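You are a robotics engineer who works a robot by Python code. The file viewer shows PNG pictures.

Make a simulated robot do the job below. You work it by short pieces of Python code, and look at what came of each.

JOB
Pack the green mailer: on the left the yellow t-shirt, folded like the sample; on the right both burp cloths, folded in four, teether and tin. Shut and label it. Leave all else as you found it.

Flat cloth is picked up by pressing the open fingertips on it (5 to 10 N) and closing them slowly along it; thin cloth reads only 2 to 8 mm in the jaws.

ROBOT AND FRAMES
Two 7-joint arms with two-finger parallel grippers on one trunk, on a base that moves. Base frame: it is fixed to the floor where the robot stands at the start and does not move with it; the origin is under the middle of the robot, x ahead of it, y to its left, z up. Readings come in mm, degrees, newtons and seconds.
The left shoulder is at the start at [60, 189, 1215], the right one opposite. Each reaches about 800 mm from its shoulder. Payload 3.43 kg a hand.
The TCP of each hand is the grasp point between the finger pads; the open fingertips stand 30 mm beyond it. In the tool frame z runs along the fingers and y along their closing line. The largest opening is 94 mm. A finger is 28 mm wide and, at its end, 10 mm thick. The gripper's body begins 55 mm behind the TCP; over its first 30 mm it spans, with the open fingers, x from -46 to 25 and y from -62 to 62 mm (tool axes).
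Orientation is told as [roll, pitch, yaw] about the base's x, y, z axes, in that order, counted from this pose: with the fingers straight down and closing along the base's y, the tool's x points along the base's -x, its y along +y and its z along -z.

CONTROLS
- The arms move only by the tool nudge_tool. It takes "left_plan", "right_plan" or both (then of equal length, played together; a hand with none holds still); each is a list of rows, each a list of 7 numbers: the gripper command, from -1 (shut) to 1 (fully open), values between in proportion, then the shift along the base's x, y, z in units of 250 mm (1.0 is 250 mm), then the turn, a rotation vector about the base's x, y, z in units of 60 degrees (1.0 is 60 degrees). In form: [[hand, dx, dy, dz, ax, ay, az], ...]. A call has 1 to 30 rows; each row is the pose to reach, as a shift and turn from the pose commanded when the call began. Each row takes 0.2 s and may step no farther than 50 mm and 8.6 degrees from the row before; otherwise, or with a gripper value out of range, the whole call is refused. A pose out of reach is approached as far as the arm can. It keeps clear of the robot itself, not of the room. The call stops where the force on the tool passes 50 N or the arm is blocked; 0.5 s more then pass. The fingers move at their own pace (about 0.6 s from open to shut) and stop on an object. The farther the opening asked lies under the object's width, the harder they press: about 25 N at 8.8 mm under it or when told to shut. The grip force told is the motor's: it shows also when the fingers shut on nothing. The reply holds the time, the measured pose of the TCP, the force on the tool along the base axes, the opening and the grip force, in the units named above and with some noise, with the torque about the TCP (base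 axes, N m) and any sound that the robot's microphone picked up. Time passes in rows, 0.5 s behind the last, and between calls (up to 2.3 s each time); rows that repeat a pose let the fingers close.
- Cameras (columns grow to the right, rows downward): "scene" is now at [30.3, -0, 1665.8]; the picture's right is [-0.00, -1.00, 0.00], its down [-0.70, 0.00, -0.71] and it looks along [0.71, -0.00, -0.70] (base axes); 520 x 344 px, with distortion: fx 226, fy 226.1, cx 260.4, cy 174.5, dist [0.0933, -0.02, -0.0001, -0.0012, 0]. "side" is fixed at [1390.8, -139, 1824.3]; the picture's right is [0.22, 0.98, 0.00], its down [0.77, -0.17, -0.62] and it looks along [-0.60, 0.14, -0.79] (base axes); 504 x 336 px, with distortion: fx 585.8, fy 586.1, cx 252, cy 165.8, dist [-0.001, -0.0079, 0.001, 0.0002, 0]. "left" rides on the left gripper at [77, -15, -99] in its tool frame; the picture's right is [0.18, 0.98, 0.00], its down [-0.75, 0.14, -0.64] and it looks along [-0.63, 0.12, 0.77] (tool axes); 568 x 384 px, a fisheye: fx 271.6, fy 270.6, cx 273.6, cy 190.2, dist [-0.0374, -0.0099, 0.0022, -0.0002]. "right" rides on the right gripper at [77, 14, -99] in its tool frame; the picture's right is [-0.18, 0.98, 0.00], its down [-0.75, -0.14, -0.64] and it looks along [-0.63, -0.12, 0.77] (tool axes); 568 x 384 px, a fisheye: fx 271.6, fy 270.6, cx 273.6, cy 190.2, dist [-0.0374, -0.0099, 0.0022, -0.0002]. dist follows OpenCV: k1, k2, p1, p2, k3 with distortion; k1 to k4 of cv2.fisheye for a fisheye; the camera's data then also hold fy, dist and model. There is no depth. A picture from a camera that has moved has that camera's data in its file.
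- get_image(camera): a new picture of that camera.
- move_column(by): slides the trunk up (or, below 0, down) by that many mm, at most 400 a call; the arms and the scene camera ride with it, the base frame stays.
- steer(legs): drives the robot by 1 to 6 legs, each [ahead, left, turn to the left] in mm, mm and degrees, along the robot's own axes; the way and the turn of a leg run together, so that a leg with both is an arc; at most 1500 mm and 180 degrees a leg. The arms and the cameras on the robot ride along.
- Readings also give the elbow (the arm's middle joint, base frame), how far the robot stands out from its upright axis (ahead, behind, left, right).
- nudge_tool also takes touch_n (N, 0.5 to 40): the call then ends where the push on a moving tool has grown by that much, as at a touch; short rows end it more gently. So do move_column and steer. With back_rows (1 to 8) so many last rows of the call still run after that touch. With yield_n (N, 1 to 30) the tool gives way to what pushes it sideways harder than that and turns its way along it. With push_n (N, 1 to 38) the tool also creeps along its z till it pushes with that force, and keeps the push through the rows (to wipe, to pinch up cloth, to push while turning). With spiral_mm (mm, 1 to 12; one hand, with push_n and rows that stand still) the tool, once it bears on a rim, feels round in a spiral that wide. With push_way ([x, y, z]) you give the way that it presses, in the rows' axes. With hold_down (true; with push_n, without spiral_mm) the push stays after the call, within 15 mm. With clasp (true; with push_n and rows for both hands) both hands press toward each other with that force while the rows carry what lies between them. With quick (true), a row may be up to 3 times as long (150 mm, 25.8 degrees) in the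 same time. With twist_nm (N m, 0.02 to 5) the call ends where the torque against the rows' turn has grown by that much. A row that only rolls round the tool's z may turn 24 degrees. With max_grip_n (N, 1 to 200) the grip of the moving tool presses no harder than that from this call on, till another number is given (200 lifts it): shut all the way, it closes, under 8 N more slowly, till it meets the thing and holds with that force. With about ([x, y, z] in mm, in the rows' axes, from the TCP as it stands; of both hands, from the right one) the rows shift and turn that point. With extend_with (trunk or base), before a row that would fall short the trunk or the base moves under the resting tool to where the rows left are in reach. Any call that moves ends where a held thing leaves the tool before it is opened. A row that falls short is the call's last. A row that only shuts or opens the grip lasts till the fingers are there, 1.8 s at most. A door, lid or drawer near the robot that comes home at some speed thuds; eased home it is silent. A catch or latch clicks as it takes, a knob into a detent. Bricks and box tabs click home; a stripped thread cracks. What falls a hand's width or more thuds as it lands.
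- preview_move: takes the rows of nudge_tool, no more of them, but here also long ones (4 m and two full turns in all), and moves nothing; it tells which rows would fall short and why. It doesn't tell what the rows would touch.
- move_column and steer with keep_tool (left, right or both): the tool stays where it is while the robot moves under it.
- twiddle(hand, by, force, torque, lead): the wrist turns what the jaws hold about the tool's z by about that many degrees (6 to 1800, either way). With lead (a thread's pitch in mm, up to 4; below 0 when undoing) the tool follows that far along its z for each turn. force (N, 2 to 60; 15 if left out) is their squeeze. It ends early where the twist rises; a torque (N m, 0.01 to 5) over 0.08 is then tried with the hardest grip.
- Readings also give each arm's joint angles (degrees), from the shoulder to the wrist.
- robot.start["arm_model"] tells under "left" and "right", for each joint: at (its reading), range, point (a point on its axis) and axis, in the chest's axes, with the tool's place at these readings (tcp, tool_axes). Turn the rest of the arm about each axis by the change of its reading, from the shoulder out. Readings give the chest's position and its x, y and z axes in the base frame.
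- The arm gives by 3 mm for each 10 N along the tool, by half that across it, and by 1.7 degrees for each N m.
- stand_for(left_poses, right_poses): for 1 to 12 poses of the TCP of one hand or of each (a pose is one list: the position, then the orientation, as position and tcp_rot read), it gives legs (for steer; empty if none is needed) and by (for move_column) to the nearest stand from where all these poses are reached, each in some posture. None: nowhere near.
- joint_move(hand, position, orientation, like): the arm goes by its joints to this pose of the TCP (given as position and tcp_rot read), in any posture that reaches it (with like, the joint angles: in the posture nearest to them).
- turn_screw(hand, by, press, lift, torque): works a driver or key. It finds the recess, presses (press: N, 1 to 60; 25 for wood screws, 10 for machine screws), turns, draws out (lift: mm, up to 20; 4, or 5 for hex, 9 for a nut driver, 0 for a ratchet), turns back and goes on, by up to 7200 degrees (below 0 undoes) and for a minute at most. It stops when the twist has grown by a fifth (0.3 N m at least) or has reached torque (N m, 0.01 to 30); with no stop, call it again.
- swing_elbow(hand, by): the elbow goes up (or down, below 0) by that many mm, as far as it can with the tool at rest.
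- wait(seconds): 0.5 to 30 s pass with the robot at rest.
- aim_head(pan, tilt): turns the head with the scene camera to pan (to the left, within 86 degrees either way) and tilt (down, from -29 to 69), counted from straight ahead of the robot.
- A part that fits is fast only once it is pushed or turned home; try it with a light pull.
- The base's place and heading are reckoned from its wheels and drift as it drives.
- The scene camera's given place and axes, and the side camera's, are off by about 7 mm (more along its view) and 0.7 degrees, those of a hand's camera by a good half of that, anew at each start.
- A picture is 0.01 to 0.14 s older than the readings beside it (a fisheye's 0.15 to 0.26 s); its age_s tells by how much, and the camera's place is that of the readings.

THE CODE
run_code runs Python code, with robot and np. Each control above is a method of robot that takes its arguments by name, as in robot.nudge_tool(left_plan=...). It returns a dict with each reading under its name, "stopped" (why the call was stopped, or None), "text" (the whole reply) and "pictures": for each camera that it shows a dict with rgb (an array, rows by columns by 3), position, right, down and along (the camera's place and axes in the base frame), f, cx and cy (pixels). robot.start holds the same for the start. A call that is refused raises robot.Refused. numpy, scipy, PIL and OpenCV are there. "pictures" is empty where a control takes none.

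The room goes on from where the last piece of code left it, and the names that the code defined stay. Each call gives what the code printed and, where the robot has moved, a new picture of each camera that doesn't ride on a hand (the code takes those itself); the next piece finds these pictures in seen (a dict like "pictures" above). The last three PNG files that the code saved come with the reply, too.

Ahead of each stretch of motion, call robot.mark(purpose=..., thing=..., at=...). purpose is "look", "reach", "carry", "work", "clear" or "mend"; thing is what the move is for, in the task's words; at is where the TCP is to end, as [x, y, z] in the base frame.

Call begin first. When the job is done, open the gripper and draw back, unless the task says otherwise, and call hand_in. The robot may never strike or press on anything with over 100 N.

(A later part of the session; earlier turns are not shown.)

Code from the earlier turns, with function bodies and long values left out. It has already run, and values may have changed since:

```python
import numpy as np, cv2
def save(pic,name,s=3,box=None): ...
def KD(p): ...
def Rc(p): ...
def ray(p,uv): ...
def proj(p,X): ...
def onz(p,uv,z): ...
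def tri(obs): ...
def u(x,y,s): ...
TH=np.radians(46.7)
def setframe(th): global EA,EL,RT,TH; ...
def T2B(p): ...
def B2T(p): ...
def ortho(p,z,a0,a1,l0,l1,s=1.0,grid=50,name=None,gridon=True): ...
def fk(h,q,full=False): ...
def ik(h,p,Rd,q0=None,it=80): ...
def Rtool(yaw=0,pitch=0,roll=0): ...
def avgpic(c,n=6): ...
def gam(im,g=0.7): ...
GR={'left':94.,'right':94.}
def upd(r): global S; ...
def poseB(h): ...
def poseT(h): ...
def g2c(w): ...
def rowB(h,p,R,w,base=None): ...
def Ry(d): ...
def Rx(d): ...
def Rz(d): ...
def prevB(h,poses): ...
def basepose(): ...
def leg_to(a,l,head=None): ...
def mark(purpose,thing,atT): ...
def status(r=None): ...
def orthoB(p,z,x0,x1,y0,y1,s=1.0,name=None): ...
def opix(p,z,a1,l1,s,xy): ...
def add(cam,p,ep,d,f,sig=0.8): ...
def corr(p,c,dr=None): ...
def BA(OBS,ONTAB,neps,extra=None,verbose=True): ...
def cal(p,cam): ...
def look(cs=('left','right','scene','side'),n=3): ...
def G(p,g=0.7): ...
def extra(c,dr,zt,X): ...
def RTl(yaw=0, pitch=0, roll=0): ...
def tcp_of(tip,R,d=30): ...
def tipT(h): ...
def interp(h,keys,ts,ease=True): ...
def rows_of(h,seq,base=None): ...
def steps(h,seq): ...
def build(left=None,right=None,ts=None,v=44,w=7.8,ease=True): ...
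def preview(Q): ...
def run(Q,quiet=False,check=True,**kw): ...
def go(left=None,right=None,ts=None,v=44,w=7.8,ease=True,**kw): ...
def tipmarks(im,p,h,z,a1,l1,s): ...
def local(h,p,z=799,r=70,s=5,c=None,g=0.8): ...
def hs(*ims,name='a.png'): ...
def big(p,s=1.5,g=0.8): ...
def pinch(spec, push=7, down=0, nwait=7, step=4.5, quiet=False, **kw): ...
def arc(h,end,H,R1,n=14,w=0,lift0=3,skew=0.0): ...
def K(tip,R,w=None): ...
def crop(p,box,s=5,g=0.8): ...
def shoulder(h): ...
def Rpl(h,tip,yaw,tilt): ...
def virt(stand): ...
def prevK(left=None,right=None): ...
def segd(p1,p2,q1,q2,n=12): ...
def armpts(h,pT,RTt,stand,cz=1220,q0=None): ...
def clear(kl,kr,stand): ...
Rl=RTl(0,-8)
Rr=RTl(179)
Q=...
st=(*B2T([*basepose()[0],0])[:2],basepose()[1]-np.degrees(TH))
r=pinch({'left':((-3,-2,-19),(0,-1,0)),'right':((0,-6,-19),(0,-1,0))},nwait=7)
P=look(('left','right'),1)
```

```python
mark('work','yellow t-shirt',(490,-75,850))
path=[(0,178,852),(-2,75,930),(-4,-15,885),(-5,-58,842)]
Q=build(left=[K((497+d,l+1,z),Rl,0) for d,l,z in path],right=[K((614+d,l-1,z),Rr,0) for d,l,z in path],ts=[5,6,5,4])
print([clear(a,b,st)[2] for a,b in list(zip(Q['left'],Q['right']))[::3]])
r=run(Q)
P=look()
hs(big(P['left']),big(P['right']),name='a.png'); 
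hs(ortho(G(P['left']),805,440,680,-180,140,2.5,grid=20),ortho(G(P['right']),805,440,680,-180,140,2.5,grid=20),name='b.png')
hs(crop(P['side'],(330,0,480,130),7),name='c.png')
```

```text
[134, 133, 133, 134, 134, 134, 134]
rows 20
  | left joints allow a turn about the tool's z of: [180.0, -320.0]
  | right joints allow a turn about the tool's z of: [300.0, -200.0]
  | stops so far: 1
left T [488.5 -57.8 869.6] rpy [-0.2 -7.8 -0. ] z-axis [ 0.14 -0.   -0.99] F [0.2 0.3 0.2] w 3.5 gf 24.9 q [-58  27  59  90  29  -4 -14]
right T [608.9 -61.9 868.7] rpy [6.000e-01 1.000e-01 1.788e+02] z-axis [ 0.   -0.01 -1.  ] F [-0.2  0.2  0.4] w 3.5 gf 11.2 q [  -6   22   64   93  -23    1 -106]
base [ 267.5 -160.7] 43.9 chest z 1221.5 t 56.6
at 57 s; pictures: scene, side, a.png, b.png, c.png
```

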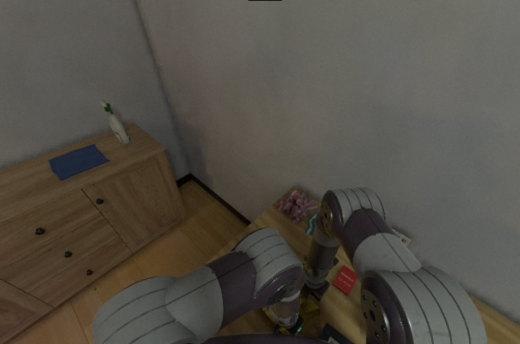

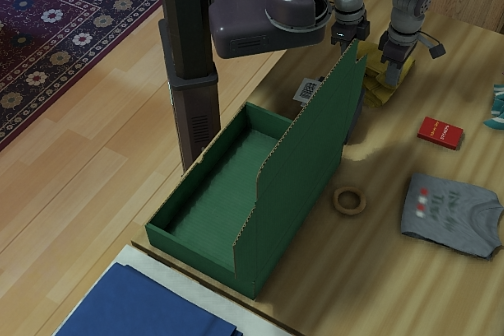

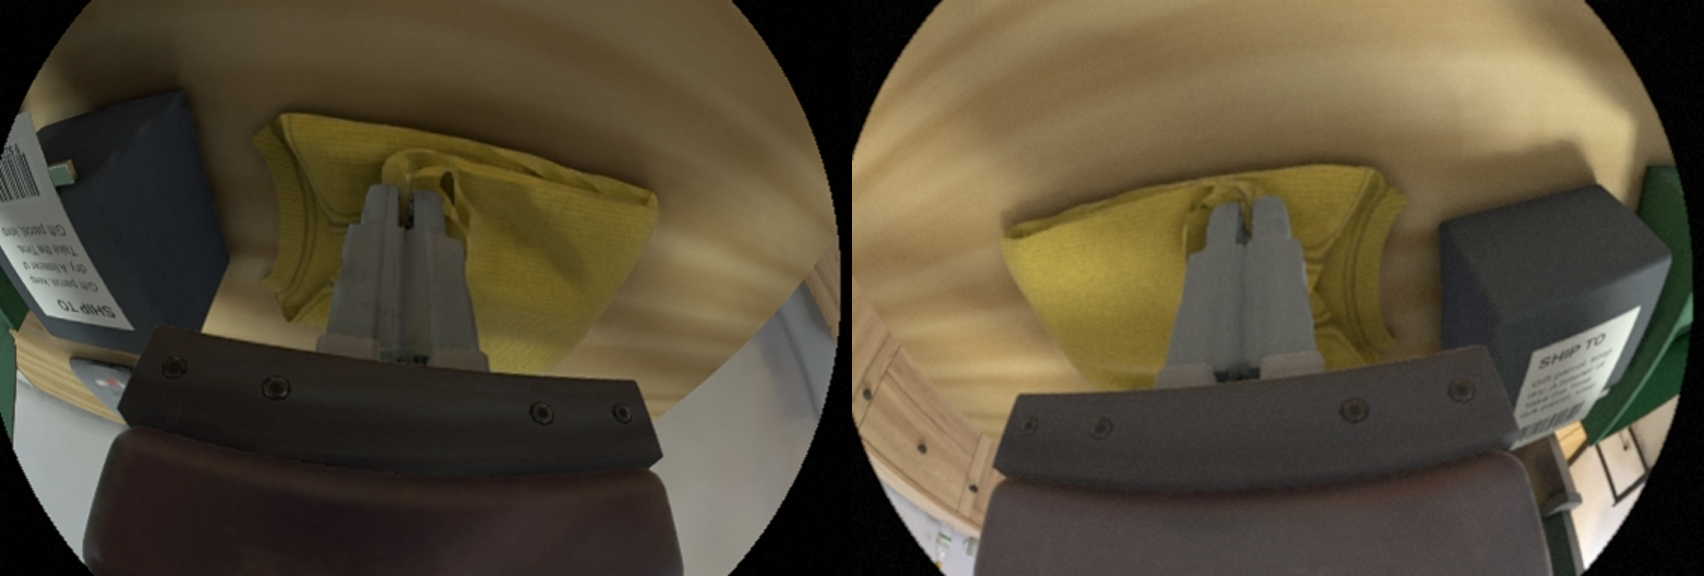

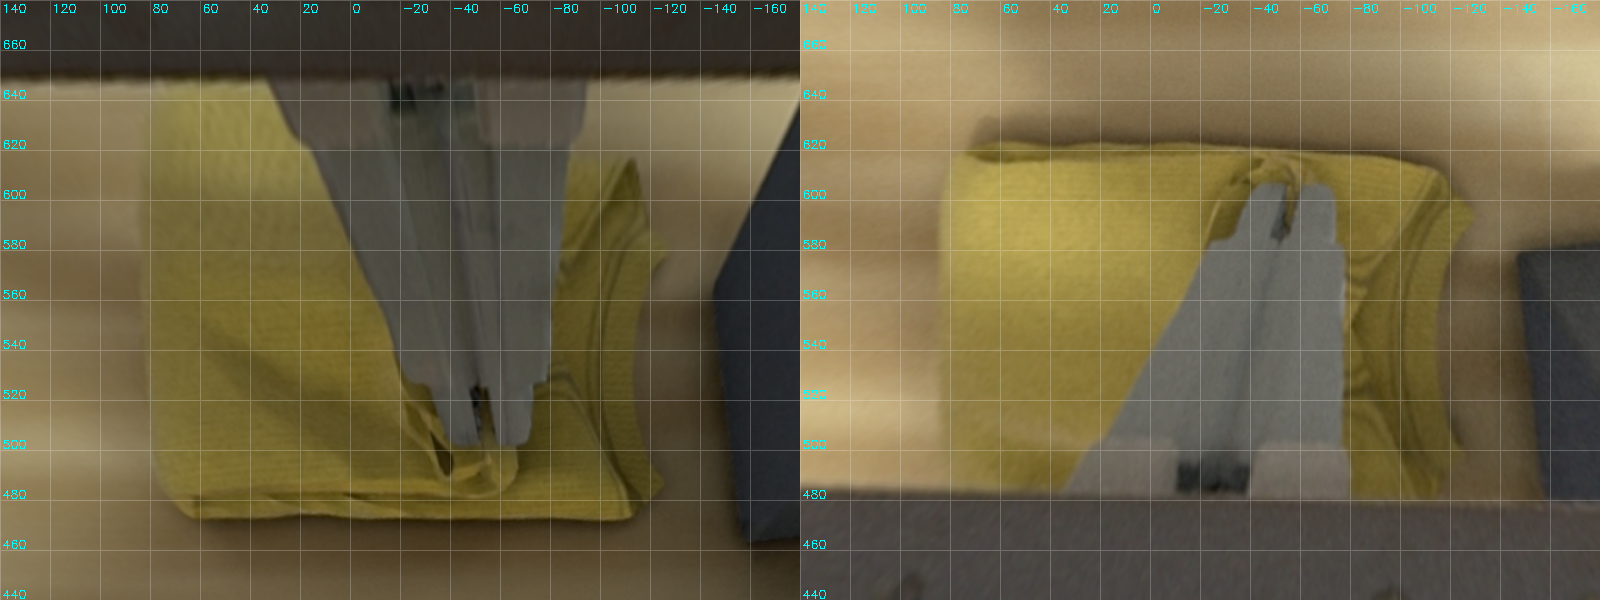

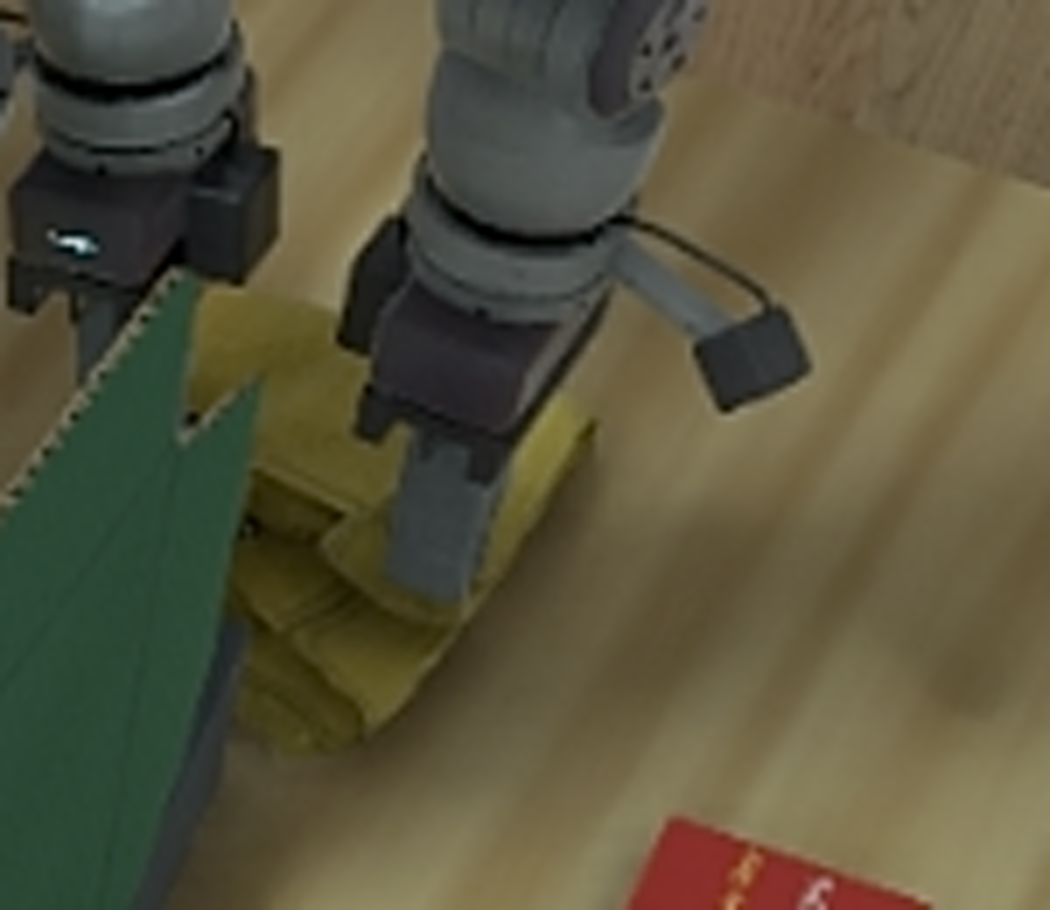

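```python
mark('work','yellow t-shirt',(488,-86,848))
r=go(left=[K((492,-85,819),Rl,0),K((492,-97,820),Rl,24),K((492,-111,824),Rl,24),K((492,-85,875),Rl,34),K((494,10,885),Rl,40)],
     right=[K((608,-87,819),Rr,0),K((608,-99,820),Rr,24),K((608,-113,824),Rr,24),K((608,-87,875),Rr,34),K((610,10,885),Rr,40)],ts=[4,3,2,3,4])
P=look()
hs(big(P['left']),big(P['right']),name='a.png'); 
hs(ortho(G(P['left']),808,440,680,-180,140,2.5,grid=20),ortho(G(P['right']),808,440,680,-180,140,2.5,grid=20),name='b.png')
hs(crop(P['side'],(330,0,480,130),7),name='c.png')
```

```text
NOT RUN: left hand would fall short: row 4, 5, 6, 7, 8, 9, 10, 11, 12 (row 4: the arm would meet the robot's body; short by 8.0 mm and 0.0 degrees; another posture of the arm reaches the last pose; with extend_with the robot looks for a place from which the rows are in reach)
at 57 s; pictures: scene, side, a.png, b.png, c.png
```

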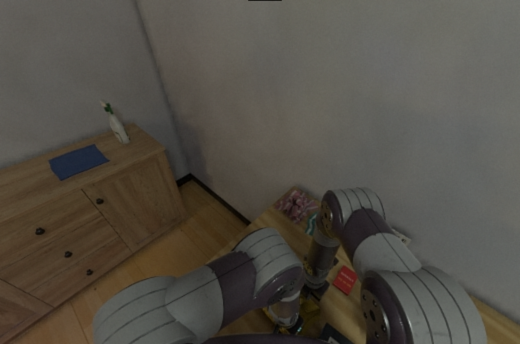

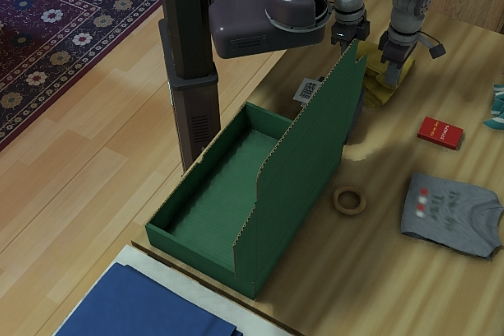

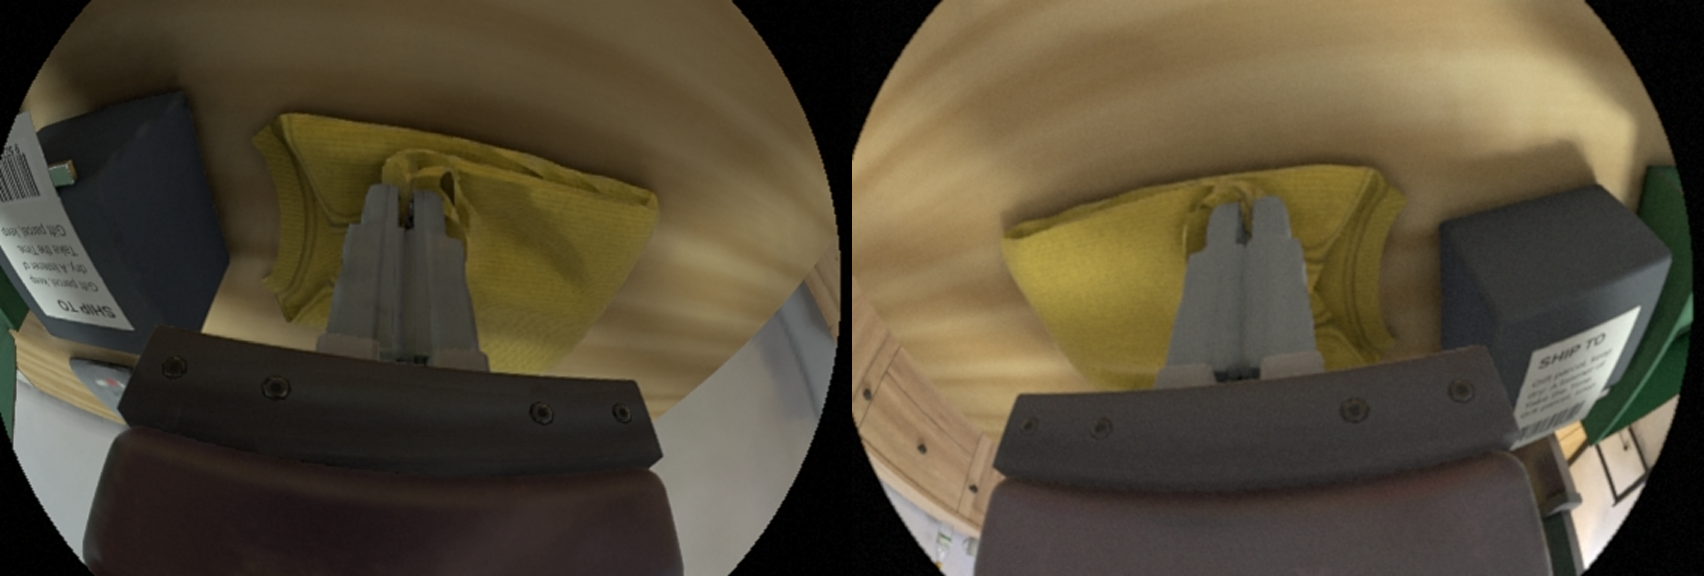

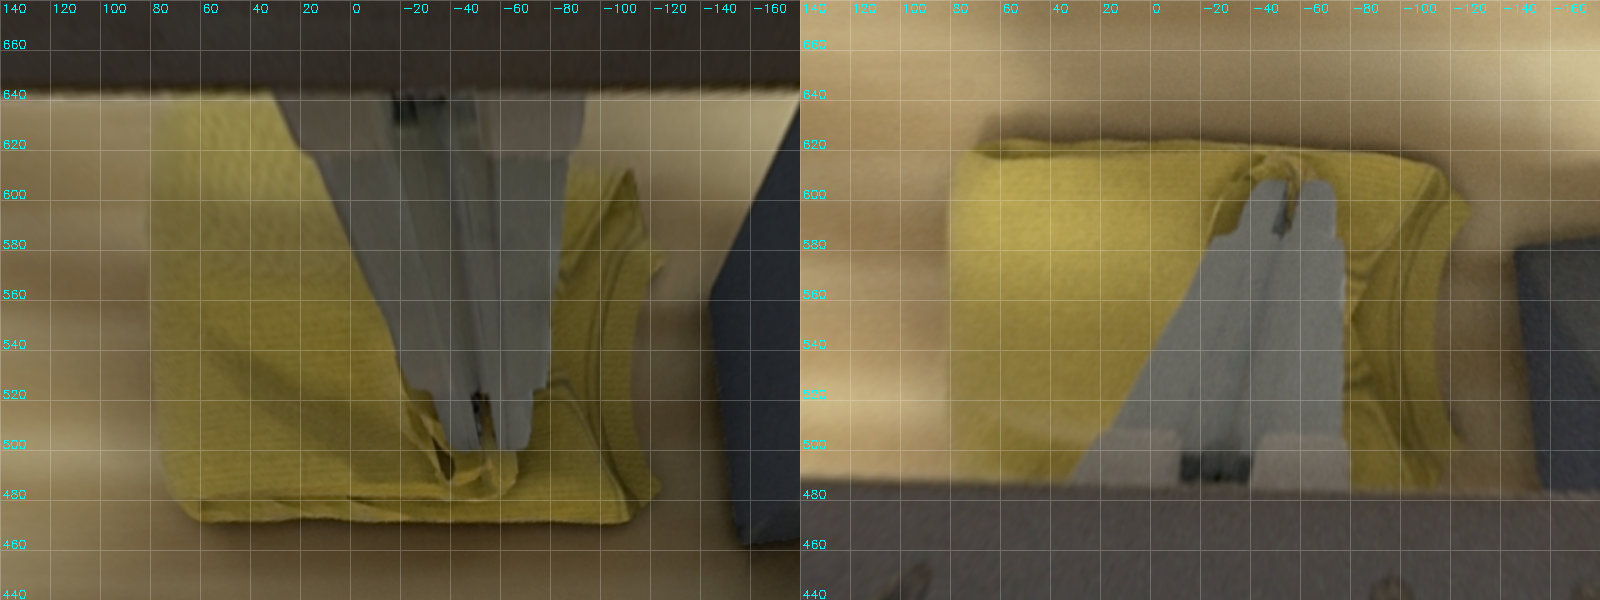

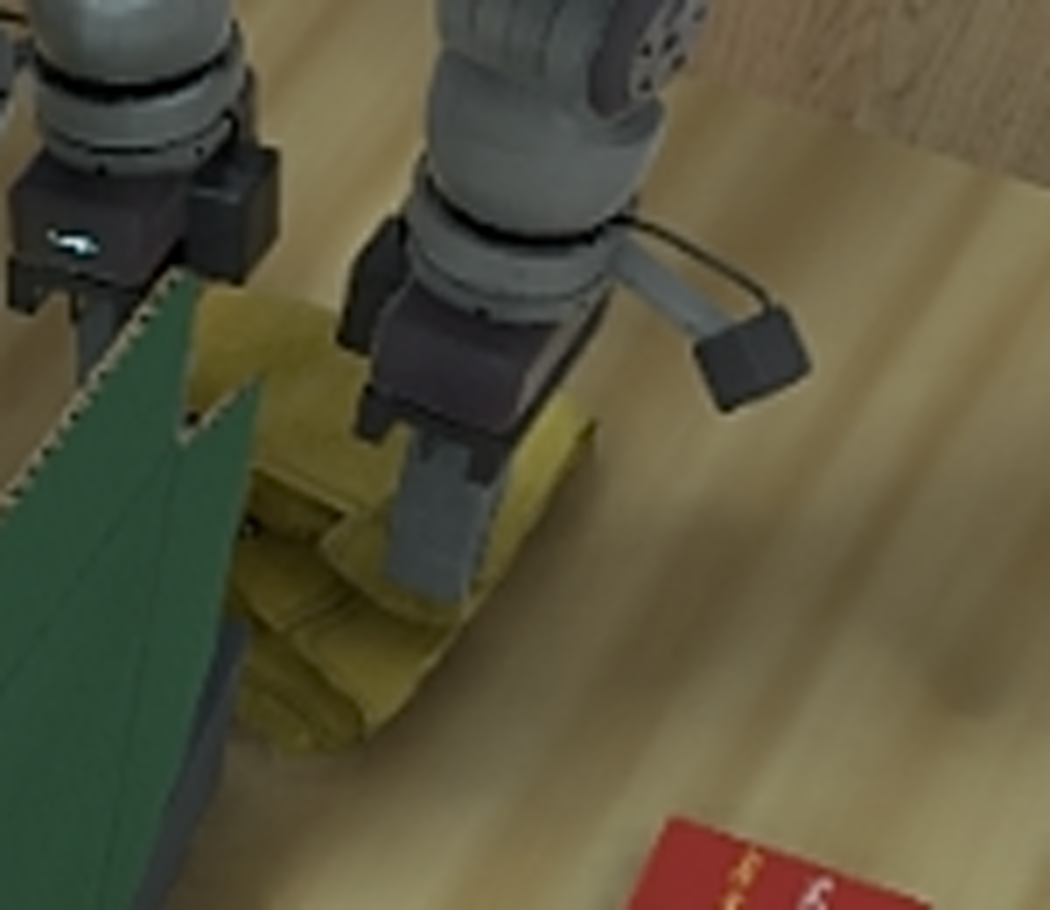

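```python
for ro in [-8,-12,-16,-20]:
    Rl2=RTl(0,-6,ro); Rl1=RTl(0,-6,ro*0.6)
    Q=build(left=[K((492,-85,819),Rl1,0),K((492,-97,821),Rl2,24),K((492,-109,825),Rl2,24),K((492,-80,875),Rl2,34),K((494,10,885),Rl,40)],
     right=[K((608,-87,819),Rr,0),K((608,-99,820),Rr,24),K((608,-111,824),Rr,24),K((608,-82,875),Rr,34),K((610,10,885),Rr,40)],ts=[4,3,2,3,4])
    t=preview(Q); print(ro,t[:100])
    if 'short' not in t: break
print([clear(a,b,st)[2] for a,b in list(zip(Q['left'],Q['right']))[::3]])
r=run(Q)
P=look()
hs(big(P['left']),big(P['right']),name='a.png'); 
hs(ortho(G(P['left']),808,440,680,-180,140,2.5,grid=20),ortho(G(P['right']),808,440,680,-180,140,2.5,grid=20),name='b.png')
hs(crop(P['side'],(330,0,480,130),7),name='c.png')
```

```text
-8 every row is in reach
[132, 129, 130, 130, 130, 133]
rows 16
  | left joints allow a turn about the tool's z of: [330.0, -330.0]
  | right joints allow a turn about the tool's z of: [310.0, -60.0]
  | stops so far: 1
left T [488.9  10.7 914.3] rpy [-0.3 -8.3  0.1] z-axis [ 0.14 -0.   -0.99] F [0.  0.  0.1] w 40.2 gf 0.1 q [-44  14  64  93   9   1  -9]
right T [609.8  10.6 915. ] rpy [ -0.2   0.2 179.1] z-axis [ 0.  0. -1.] F [-0.3  0.   0.3] w 38.5 gf 0.0 q [ -14   54   -3  127   -9    1 -112]
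base [ 267.5 -160.7] 43.9 chest z 1225.1 t 63.0
at 63 s; pictures: scene, side, a.png, b.png, c.png
```

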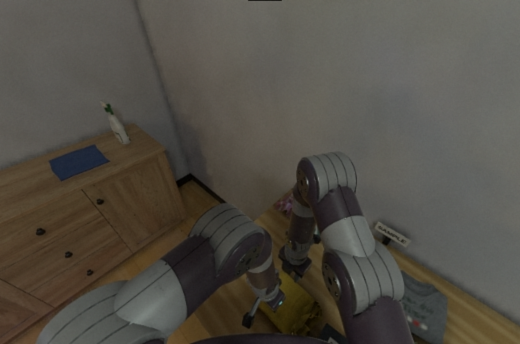

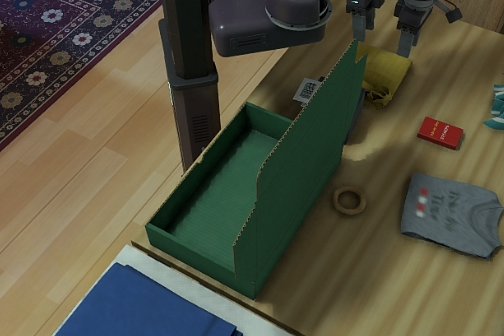

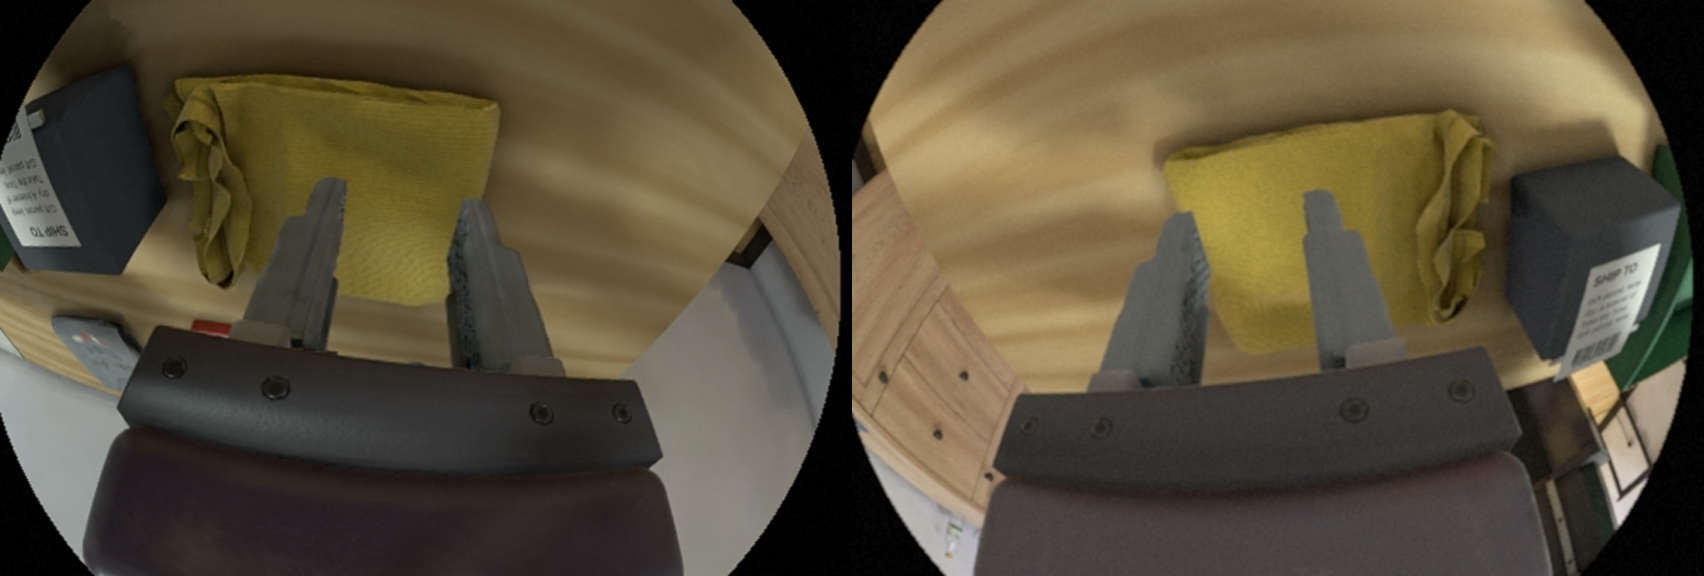

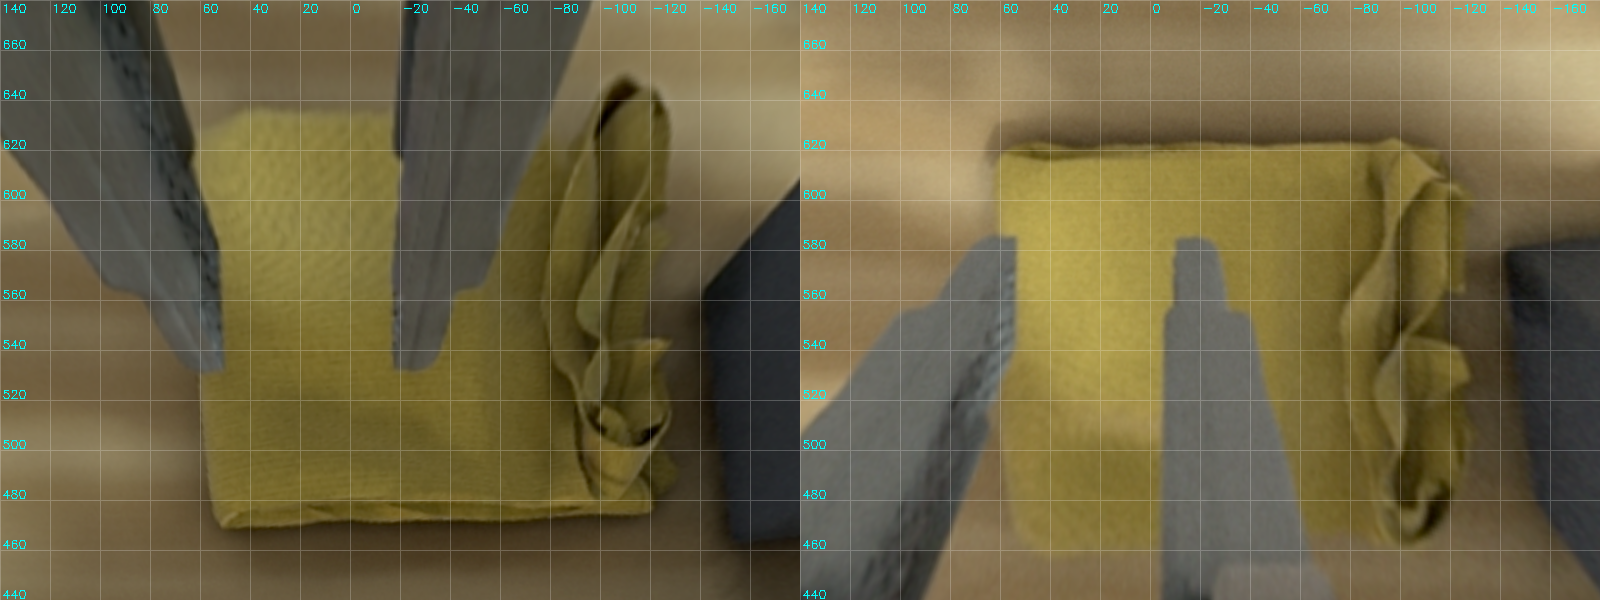

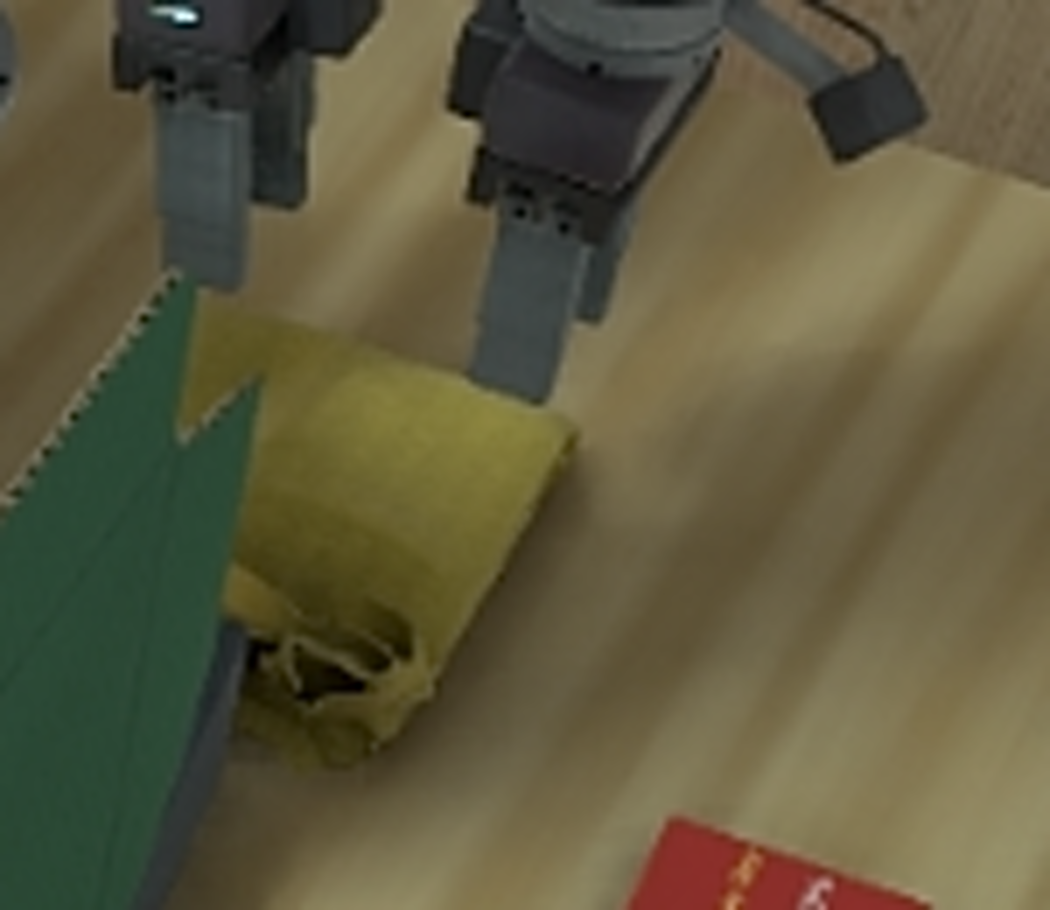

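```python
def pair(c,ang,tilt,sep=108,lean=(8,0),w=0):
    # c: middle of the tips; ang: turn of the pair from the pick-up (left near, right far); tilt: tips lean toward the side where the print faces
    M=Rz(ang); c=np.array(c,float)
    Rl_=M@Rx(tilt)@RTl(0,-lean[0]); Rr_=M@Rx(tilt)@RTl(179,lean[1])
    return K(c+M@[-sep/2,0,0],Rl_,w),K(c+M@[sep/2,0,0],Rr_,w)
stB=(110,-420,0); fB=virt(stB)
ks=[pair((549,40,830),0,-7),pair((549,25,807),0,-7),pair((545,-15,900),0,0),pair((530,10,1000),-15,10),pair((510,70,1090),-46,20)]
kb=[pair((470,-420,1090),-90,22),pair((560,-420,1080),-90,27),pair((560,-420,1000),-90,27),pair((480,-420,900),-90,15),pair((395,-420,815),-90,0)]
L=[k[0] for k in ks]+[fB(k[0]) for k in kb]; R_=[k[1] for k in ks]+[fB(k[1]) for k in kb]
print(prevK(L,R_))
print([clear(a,b,st)[:3] for a,b in zip(L,R_)])
print([fB(k[0])[0].round() for k in kb])
```

```text
left hand would fall short: row 7, 8, 9, 10, 11, 12 (row 7: the arm would meet the robot's body; short by 51.0 mm and 7.0 degrees; another posture of the arm reaches the last pose; with extend_with the robot looks for a place from which the rows are in reach)
[(0, 0, 125), (0, 0, 125), (0, 0, 125), (0, 0, 125), (0, 0, 125), (0, 0, 125), (0, 0, 125), (0, 0, 125), (0, 0, 125), (0, 0, 125)]
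[array([ 479.,  123., 1118.]), array([ 542.,  184., 1106.]), array([ 542.,  184., 1026.]), array([488., 132., 929.]), array([433.,  79., 845.])]
at 63 s; pictures: scene, side
```

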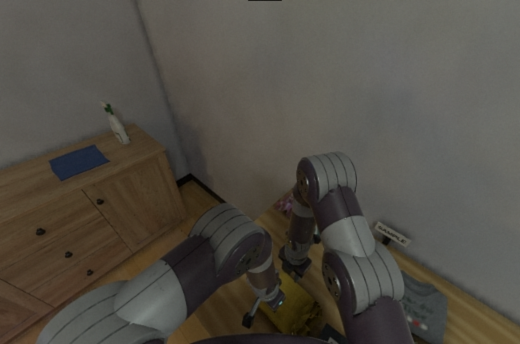

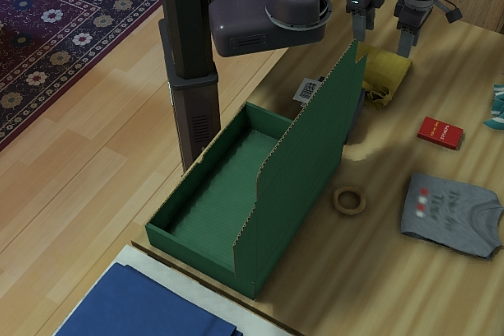

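```python
ks=[pair((549,40,830),0,-7),pair((549,25,807),0,-7),pair((549,15,890),-3,-3),pair((546,45,990),-22,3),pair((540,100,1090),-46,10)]
kb=[pair((488,-420,1090),-90,10),pair((560,-420,1070),-90,27),pair((560,-420,1000),-90,27),pair((480,-420,900),-90,15),pair((395,-420,815),-90,0)]
L=[k[0] for k in ks]+[fB(k[0]) for k in kb]; R_=[k[1] for k in ks]+[fB(k[1]) for k in kb]
print(prevK(L[:5],R_[:5])); print(prevK(L,R_))
```

```text
every row is in reach
every row is in reach
at 63 s; pictures: scene, side
```

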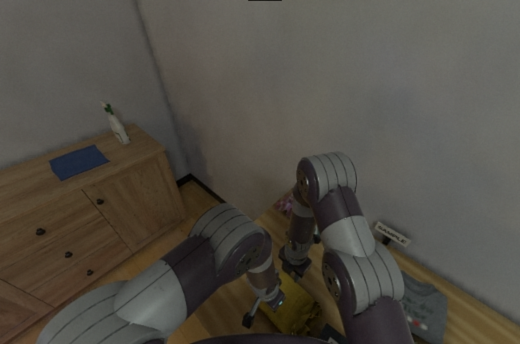

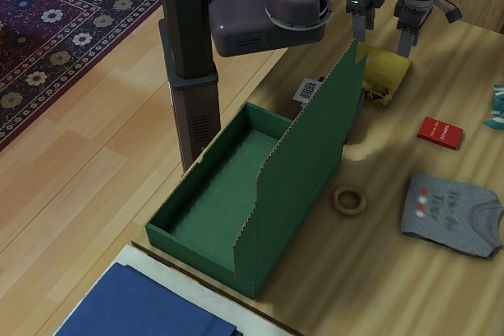

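```python
mark('reach','yellow t-shirt',(491,30,837))
kl,kr=pair((549,45,836),0,-7,w=38)
r=go(left=[(kl[0]+[0,-2,0],kl[1],38)],right=[(kr[0]+[0,3,0],kr[1],38)],ts=[5])
P=look(('left','right'))
hs(big(P['left']),big(P['right']),name='a.png'); hs(local('left',P['left'],808,80,4.5),local('right',P['right'],808,80,4.5),name='b.png')
```

```text
rows 5
  | left joints allow a turn about the tool's z of: [130.0, -150.0]
  | right joints allow a turn about the tool's z of: [270.0, -70.0]
  | stops so far: 1
left T [492.2  46.2 865.9] rpy [-6.9 -7.8  1. ] z-axis [ 0.14 -0.12 -0.98] F [-0.1  0.   0.2] w 37.2 gf 0.0 q [-33   9  93  61  36  14 -46]
right T [601.9  52.2 865.6] rpy [  7.    0.4 179.1] z-axis [ 0.01 -0.12 -0.99] F [ 0.4 -0.4  0.5] w 38.5 gf 0.0 q [ -21   66   -4  111  -14   14 -101]
base [ 267.5 -160.7] 43.9 chest z 1223.9 t 65.3
at 65 s; pictures: scene, side, a.png, b.png
```

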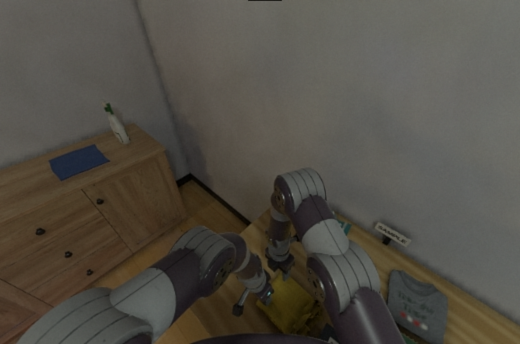

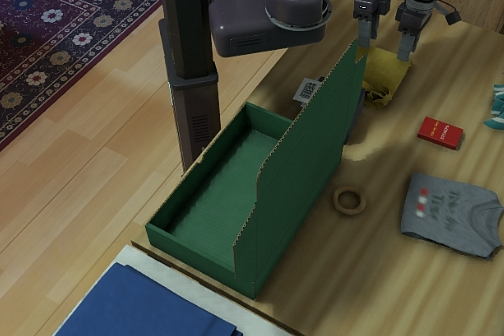

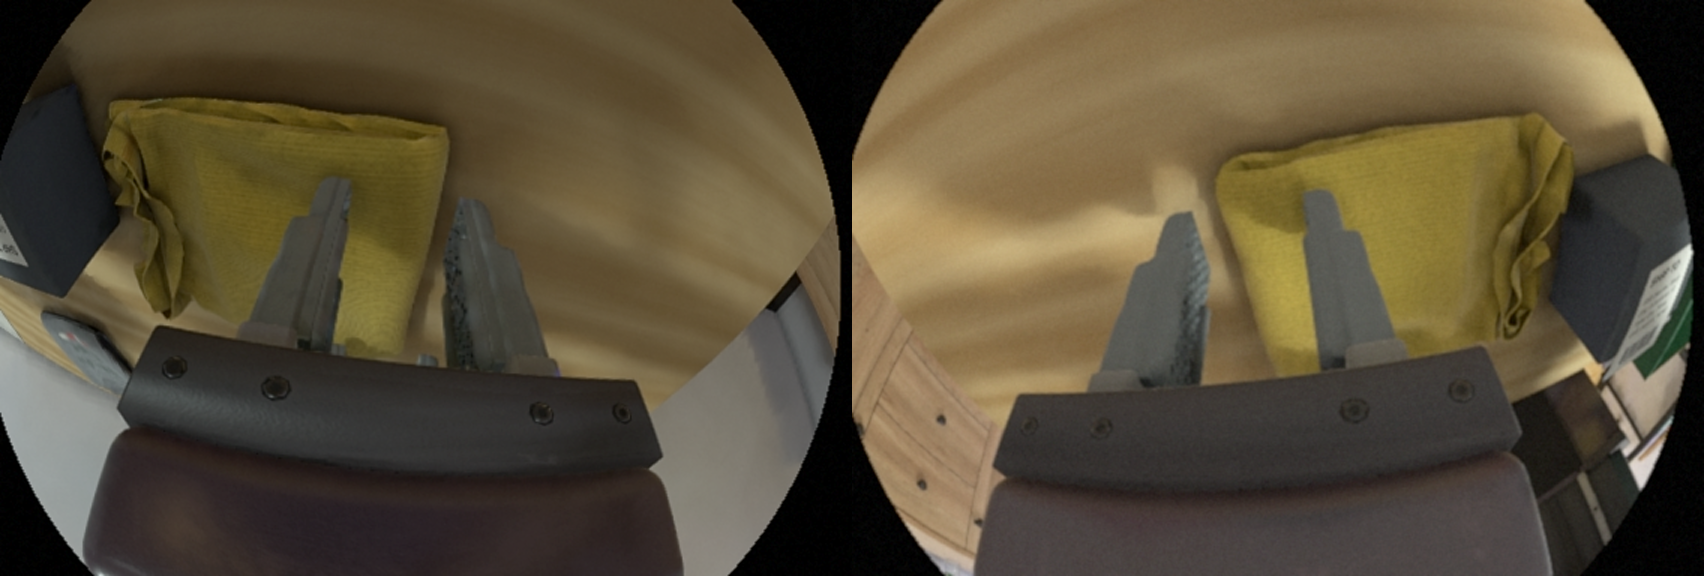

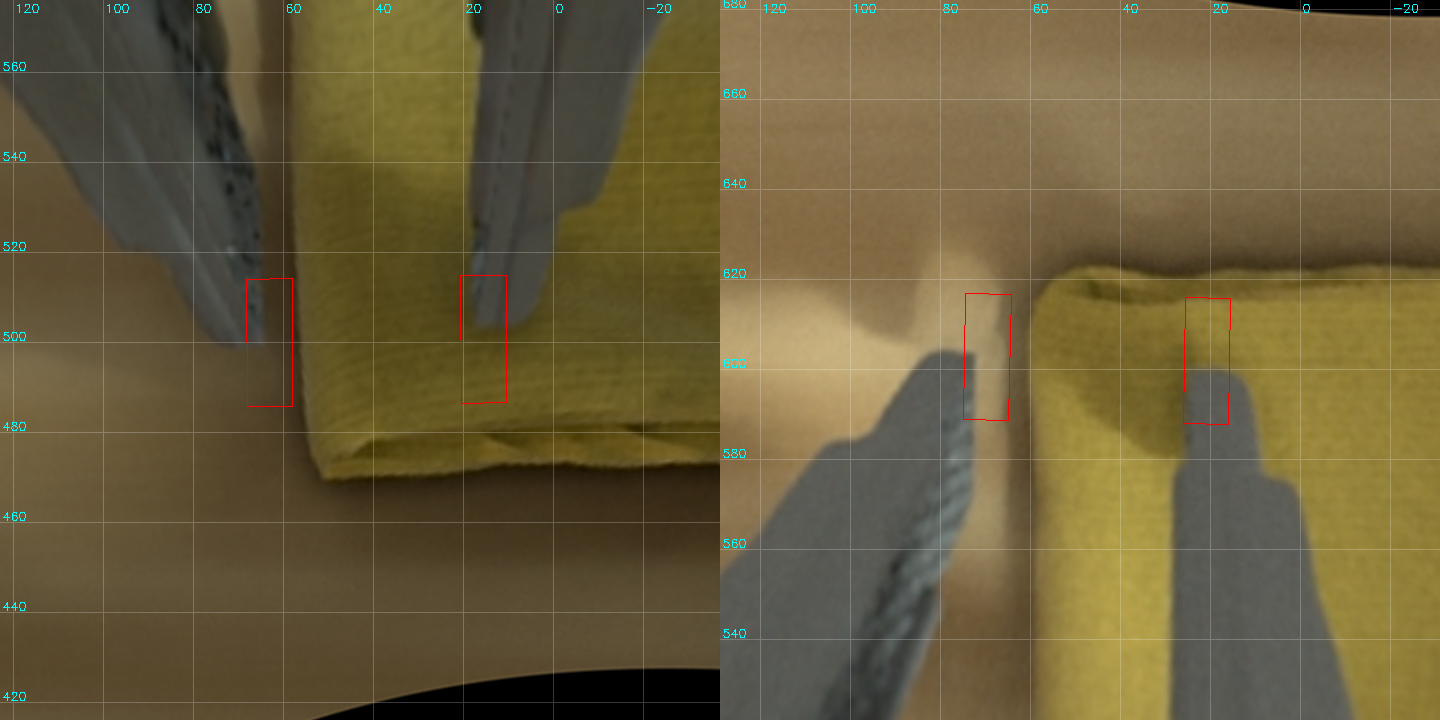

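```python
GR['left']=37.2; GR['right']=38.5
r=pinch({'left':((-2,3,-18),(0,-1,0)),'right':((0,-1,-18),(0,-1,0))},nwait=7)
P=look(('left','right'),1)
hs(big(P['left']),big(P['right']),name='a.png')
print(tipT('left'),tipT('right'))
```

```text
rows 17
  | left joints allow a turn about the tool's z of: [120.0, -150.0]
  | right joints allow a turn about the tool's z of: [270.0, -80.0]
  | stops so far: 1
left T [492.1  32.  836.6] rpy [-7.  -8.3  1. ] z-axis [ 0.15 -0.12 -0.98] F [0.6 2.  6.1] w 7.8 gf 17.8 q [-35  15  96  53  43  12 -49]
right T [601.7  33.7 837.4] rpy [  6.6   0.4 179.1] z-axis [ 0.01 -0.12 -0.99] F [-0.2  1.6  6.7] w 8.5 gf 18.1 q [-20  68  -1 110 -22   8 -93]
base [ 267.5 -160.7] 43.9 chest z 1223.9 t 68.9
[496.47211016  28.43284955 807.13549958] [601.82320757  30.26269642 807.59954327]
at 70 s; pictures: scene, side, a.png
```

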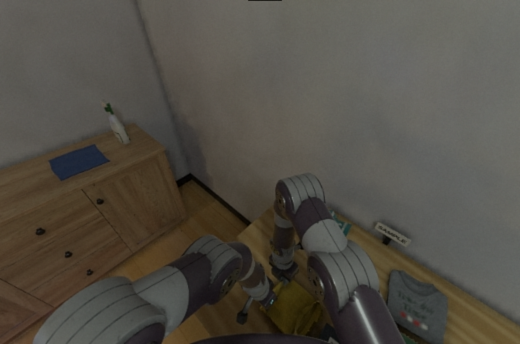

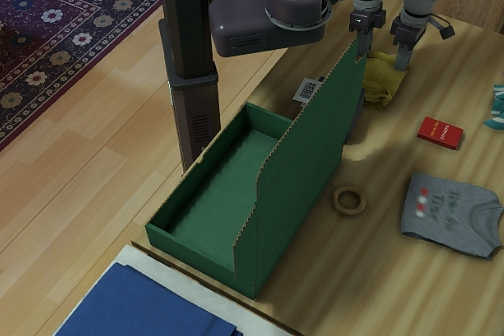

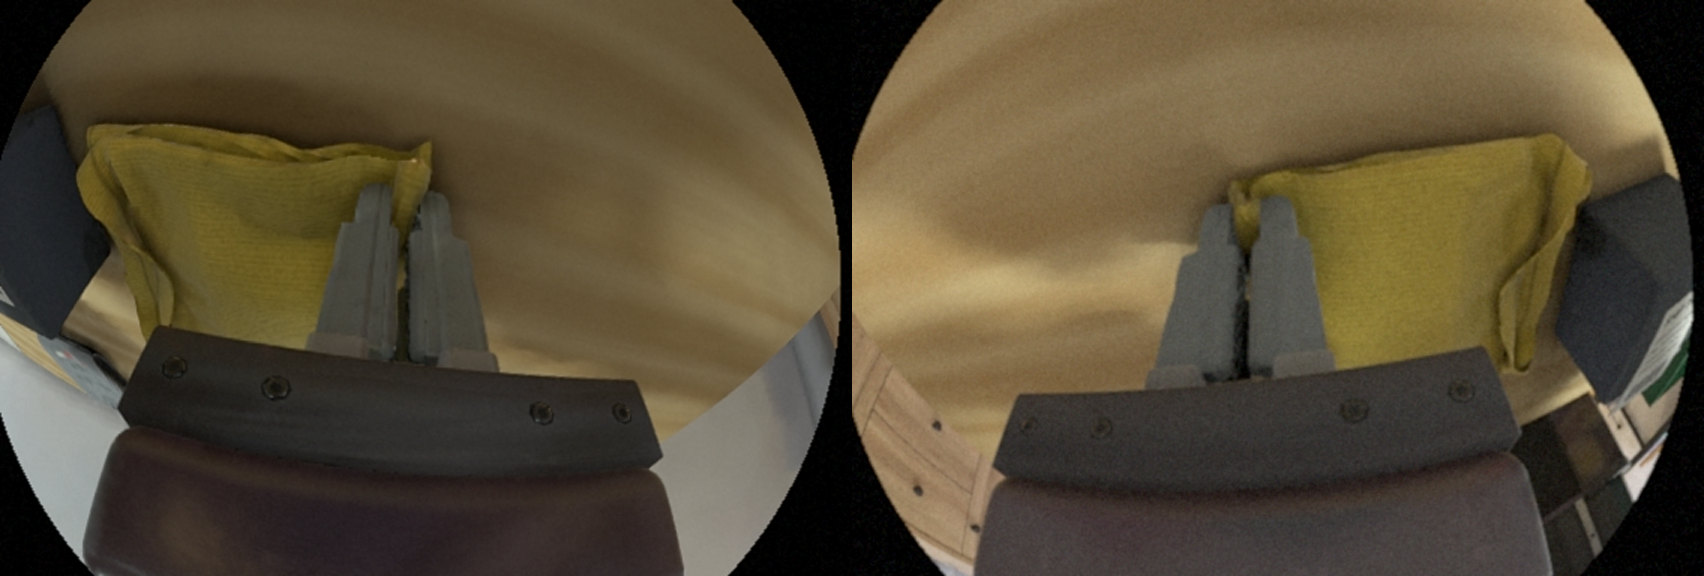

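```python
mark('carry','yellow t-shirt',(500,135,1120))
ks=[pair((549,20,890),-3,-3,106),pair((546,45,990),-22,3,106),pair((540,100,1095),-46,10,106)]
r=go(left=[k[0] for k in ks],right=[k[1] for k in ks],ts=[6,6,7])
P=look()
hs(big(P['left']),big(P['right']),name='a.png'); hs(big(P['scene'],1.6),big(P['side'],1.6),name='b.png')
```

```text
rows 19
  | left joints allow a turn about the tool's z of: [90.0, -150.0]
  | right joints allow a turn about the tool's z of: [220.0, -110.0]
  | stops so far: 1
left T [ 496.6  136.8 1121.7] rpy [ 10.2  -7.9 -47.4] z-axis [ 0.22  0.02 -0.97] F [ 1.2 -1.2 -0.3] w 7.3 gf 16.8 q [-20  -4  33 112   8  28 -77]
right T [ 573.7   57.4 1122.3] rpy [ -9.8  -0.3 133. ] z-axis [ 0.12  0.12 -0.99] F [-1.2  1.2 -0.1] w 7.5 gf 15.2 q [-26  20  -8 132  -9  27 -55]
base [ 267.5 -160.7] 43.9 chest z 1226.3 t 73.9
at 75 s; pictures: scene, side, a.png, b.png
```

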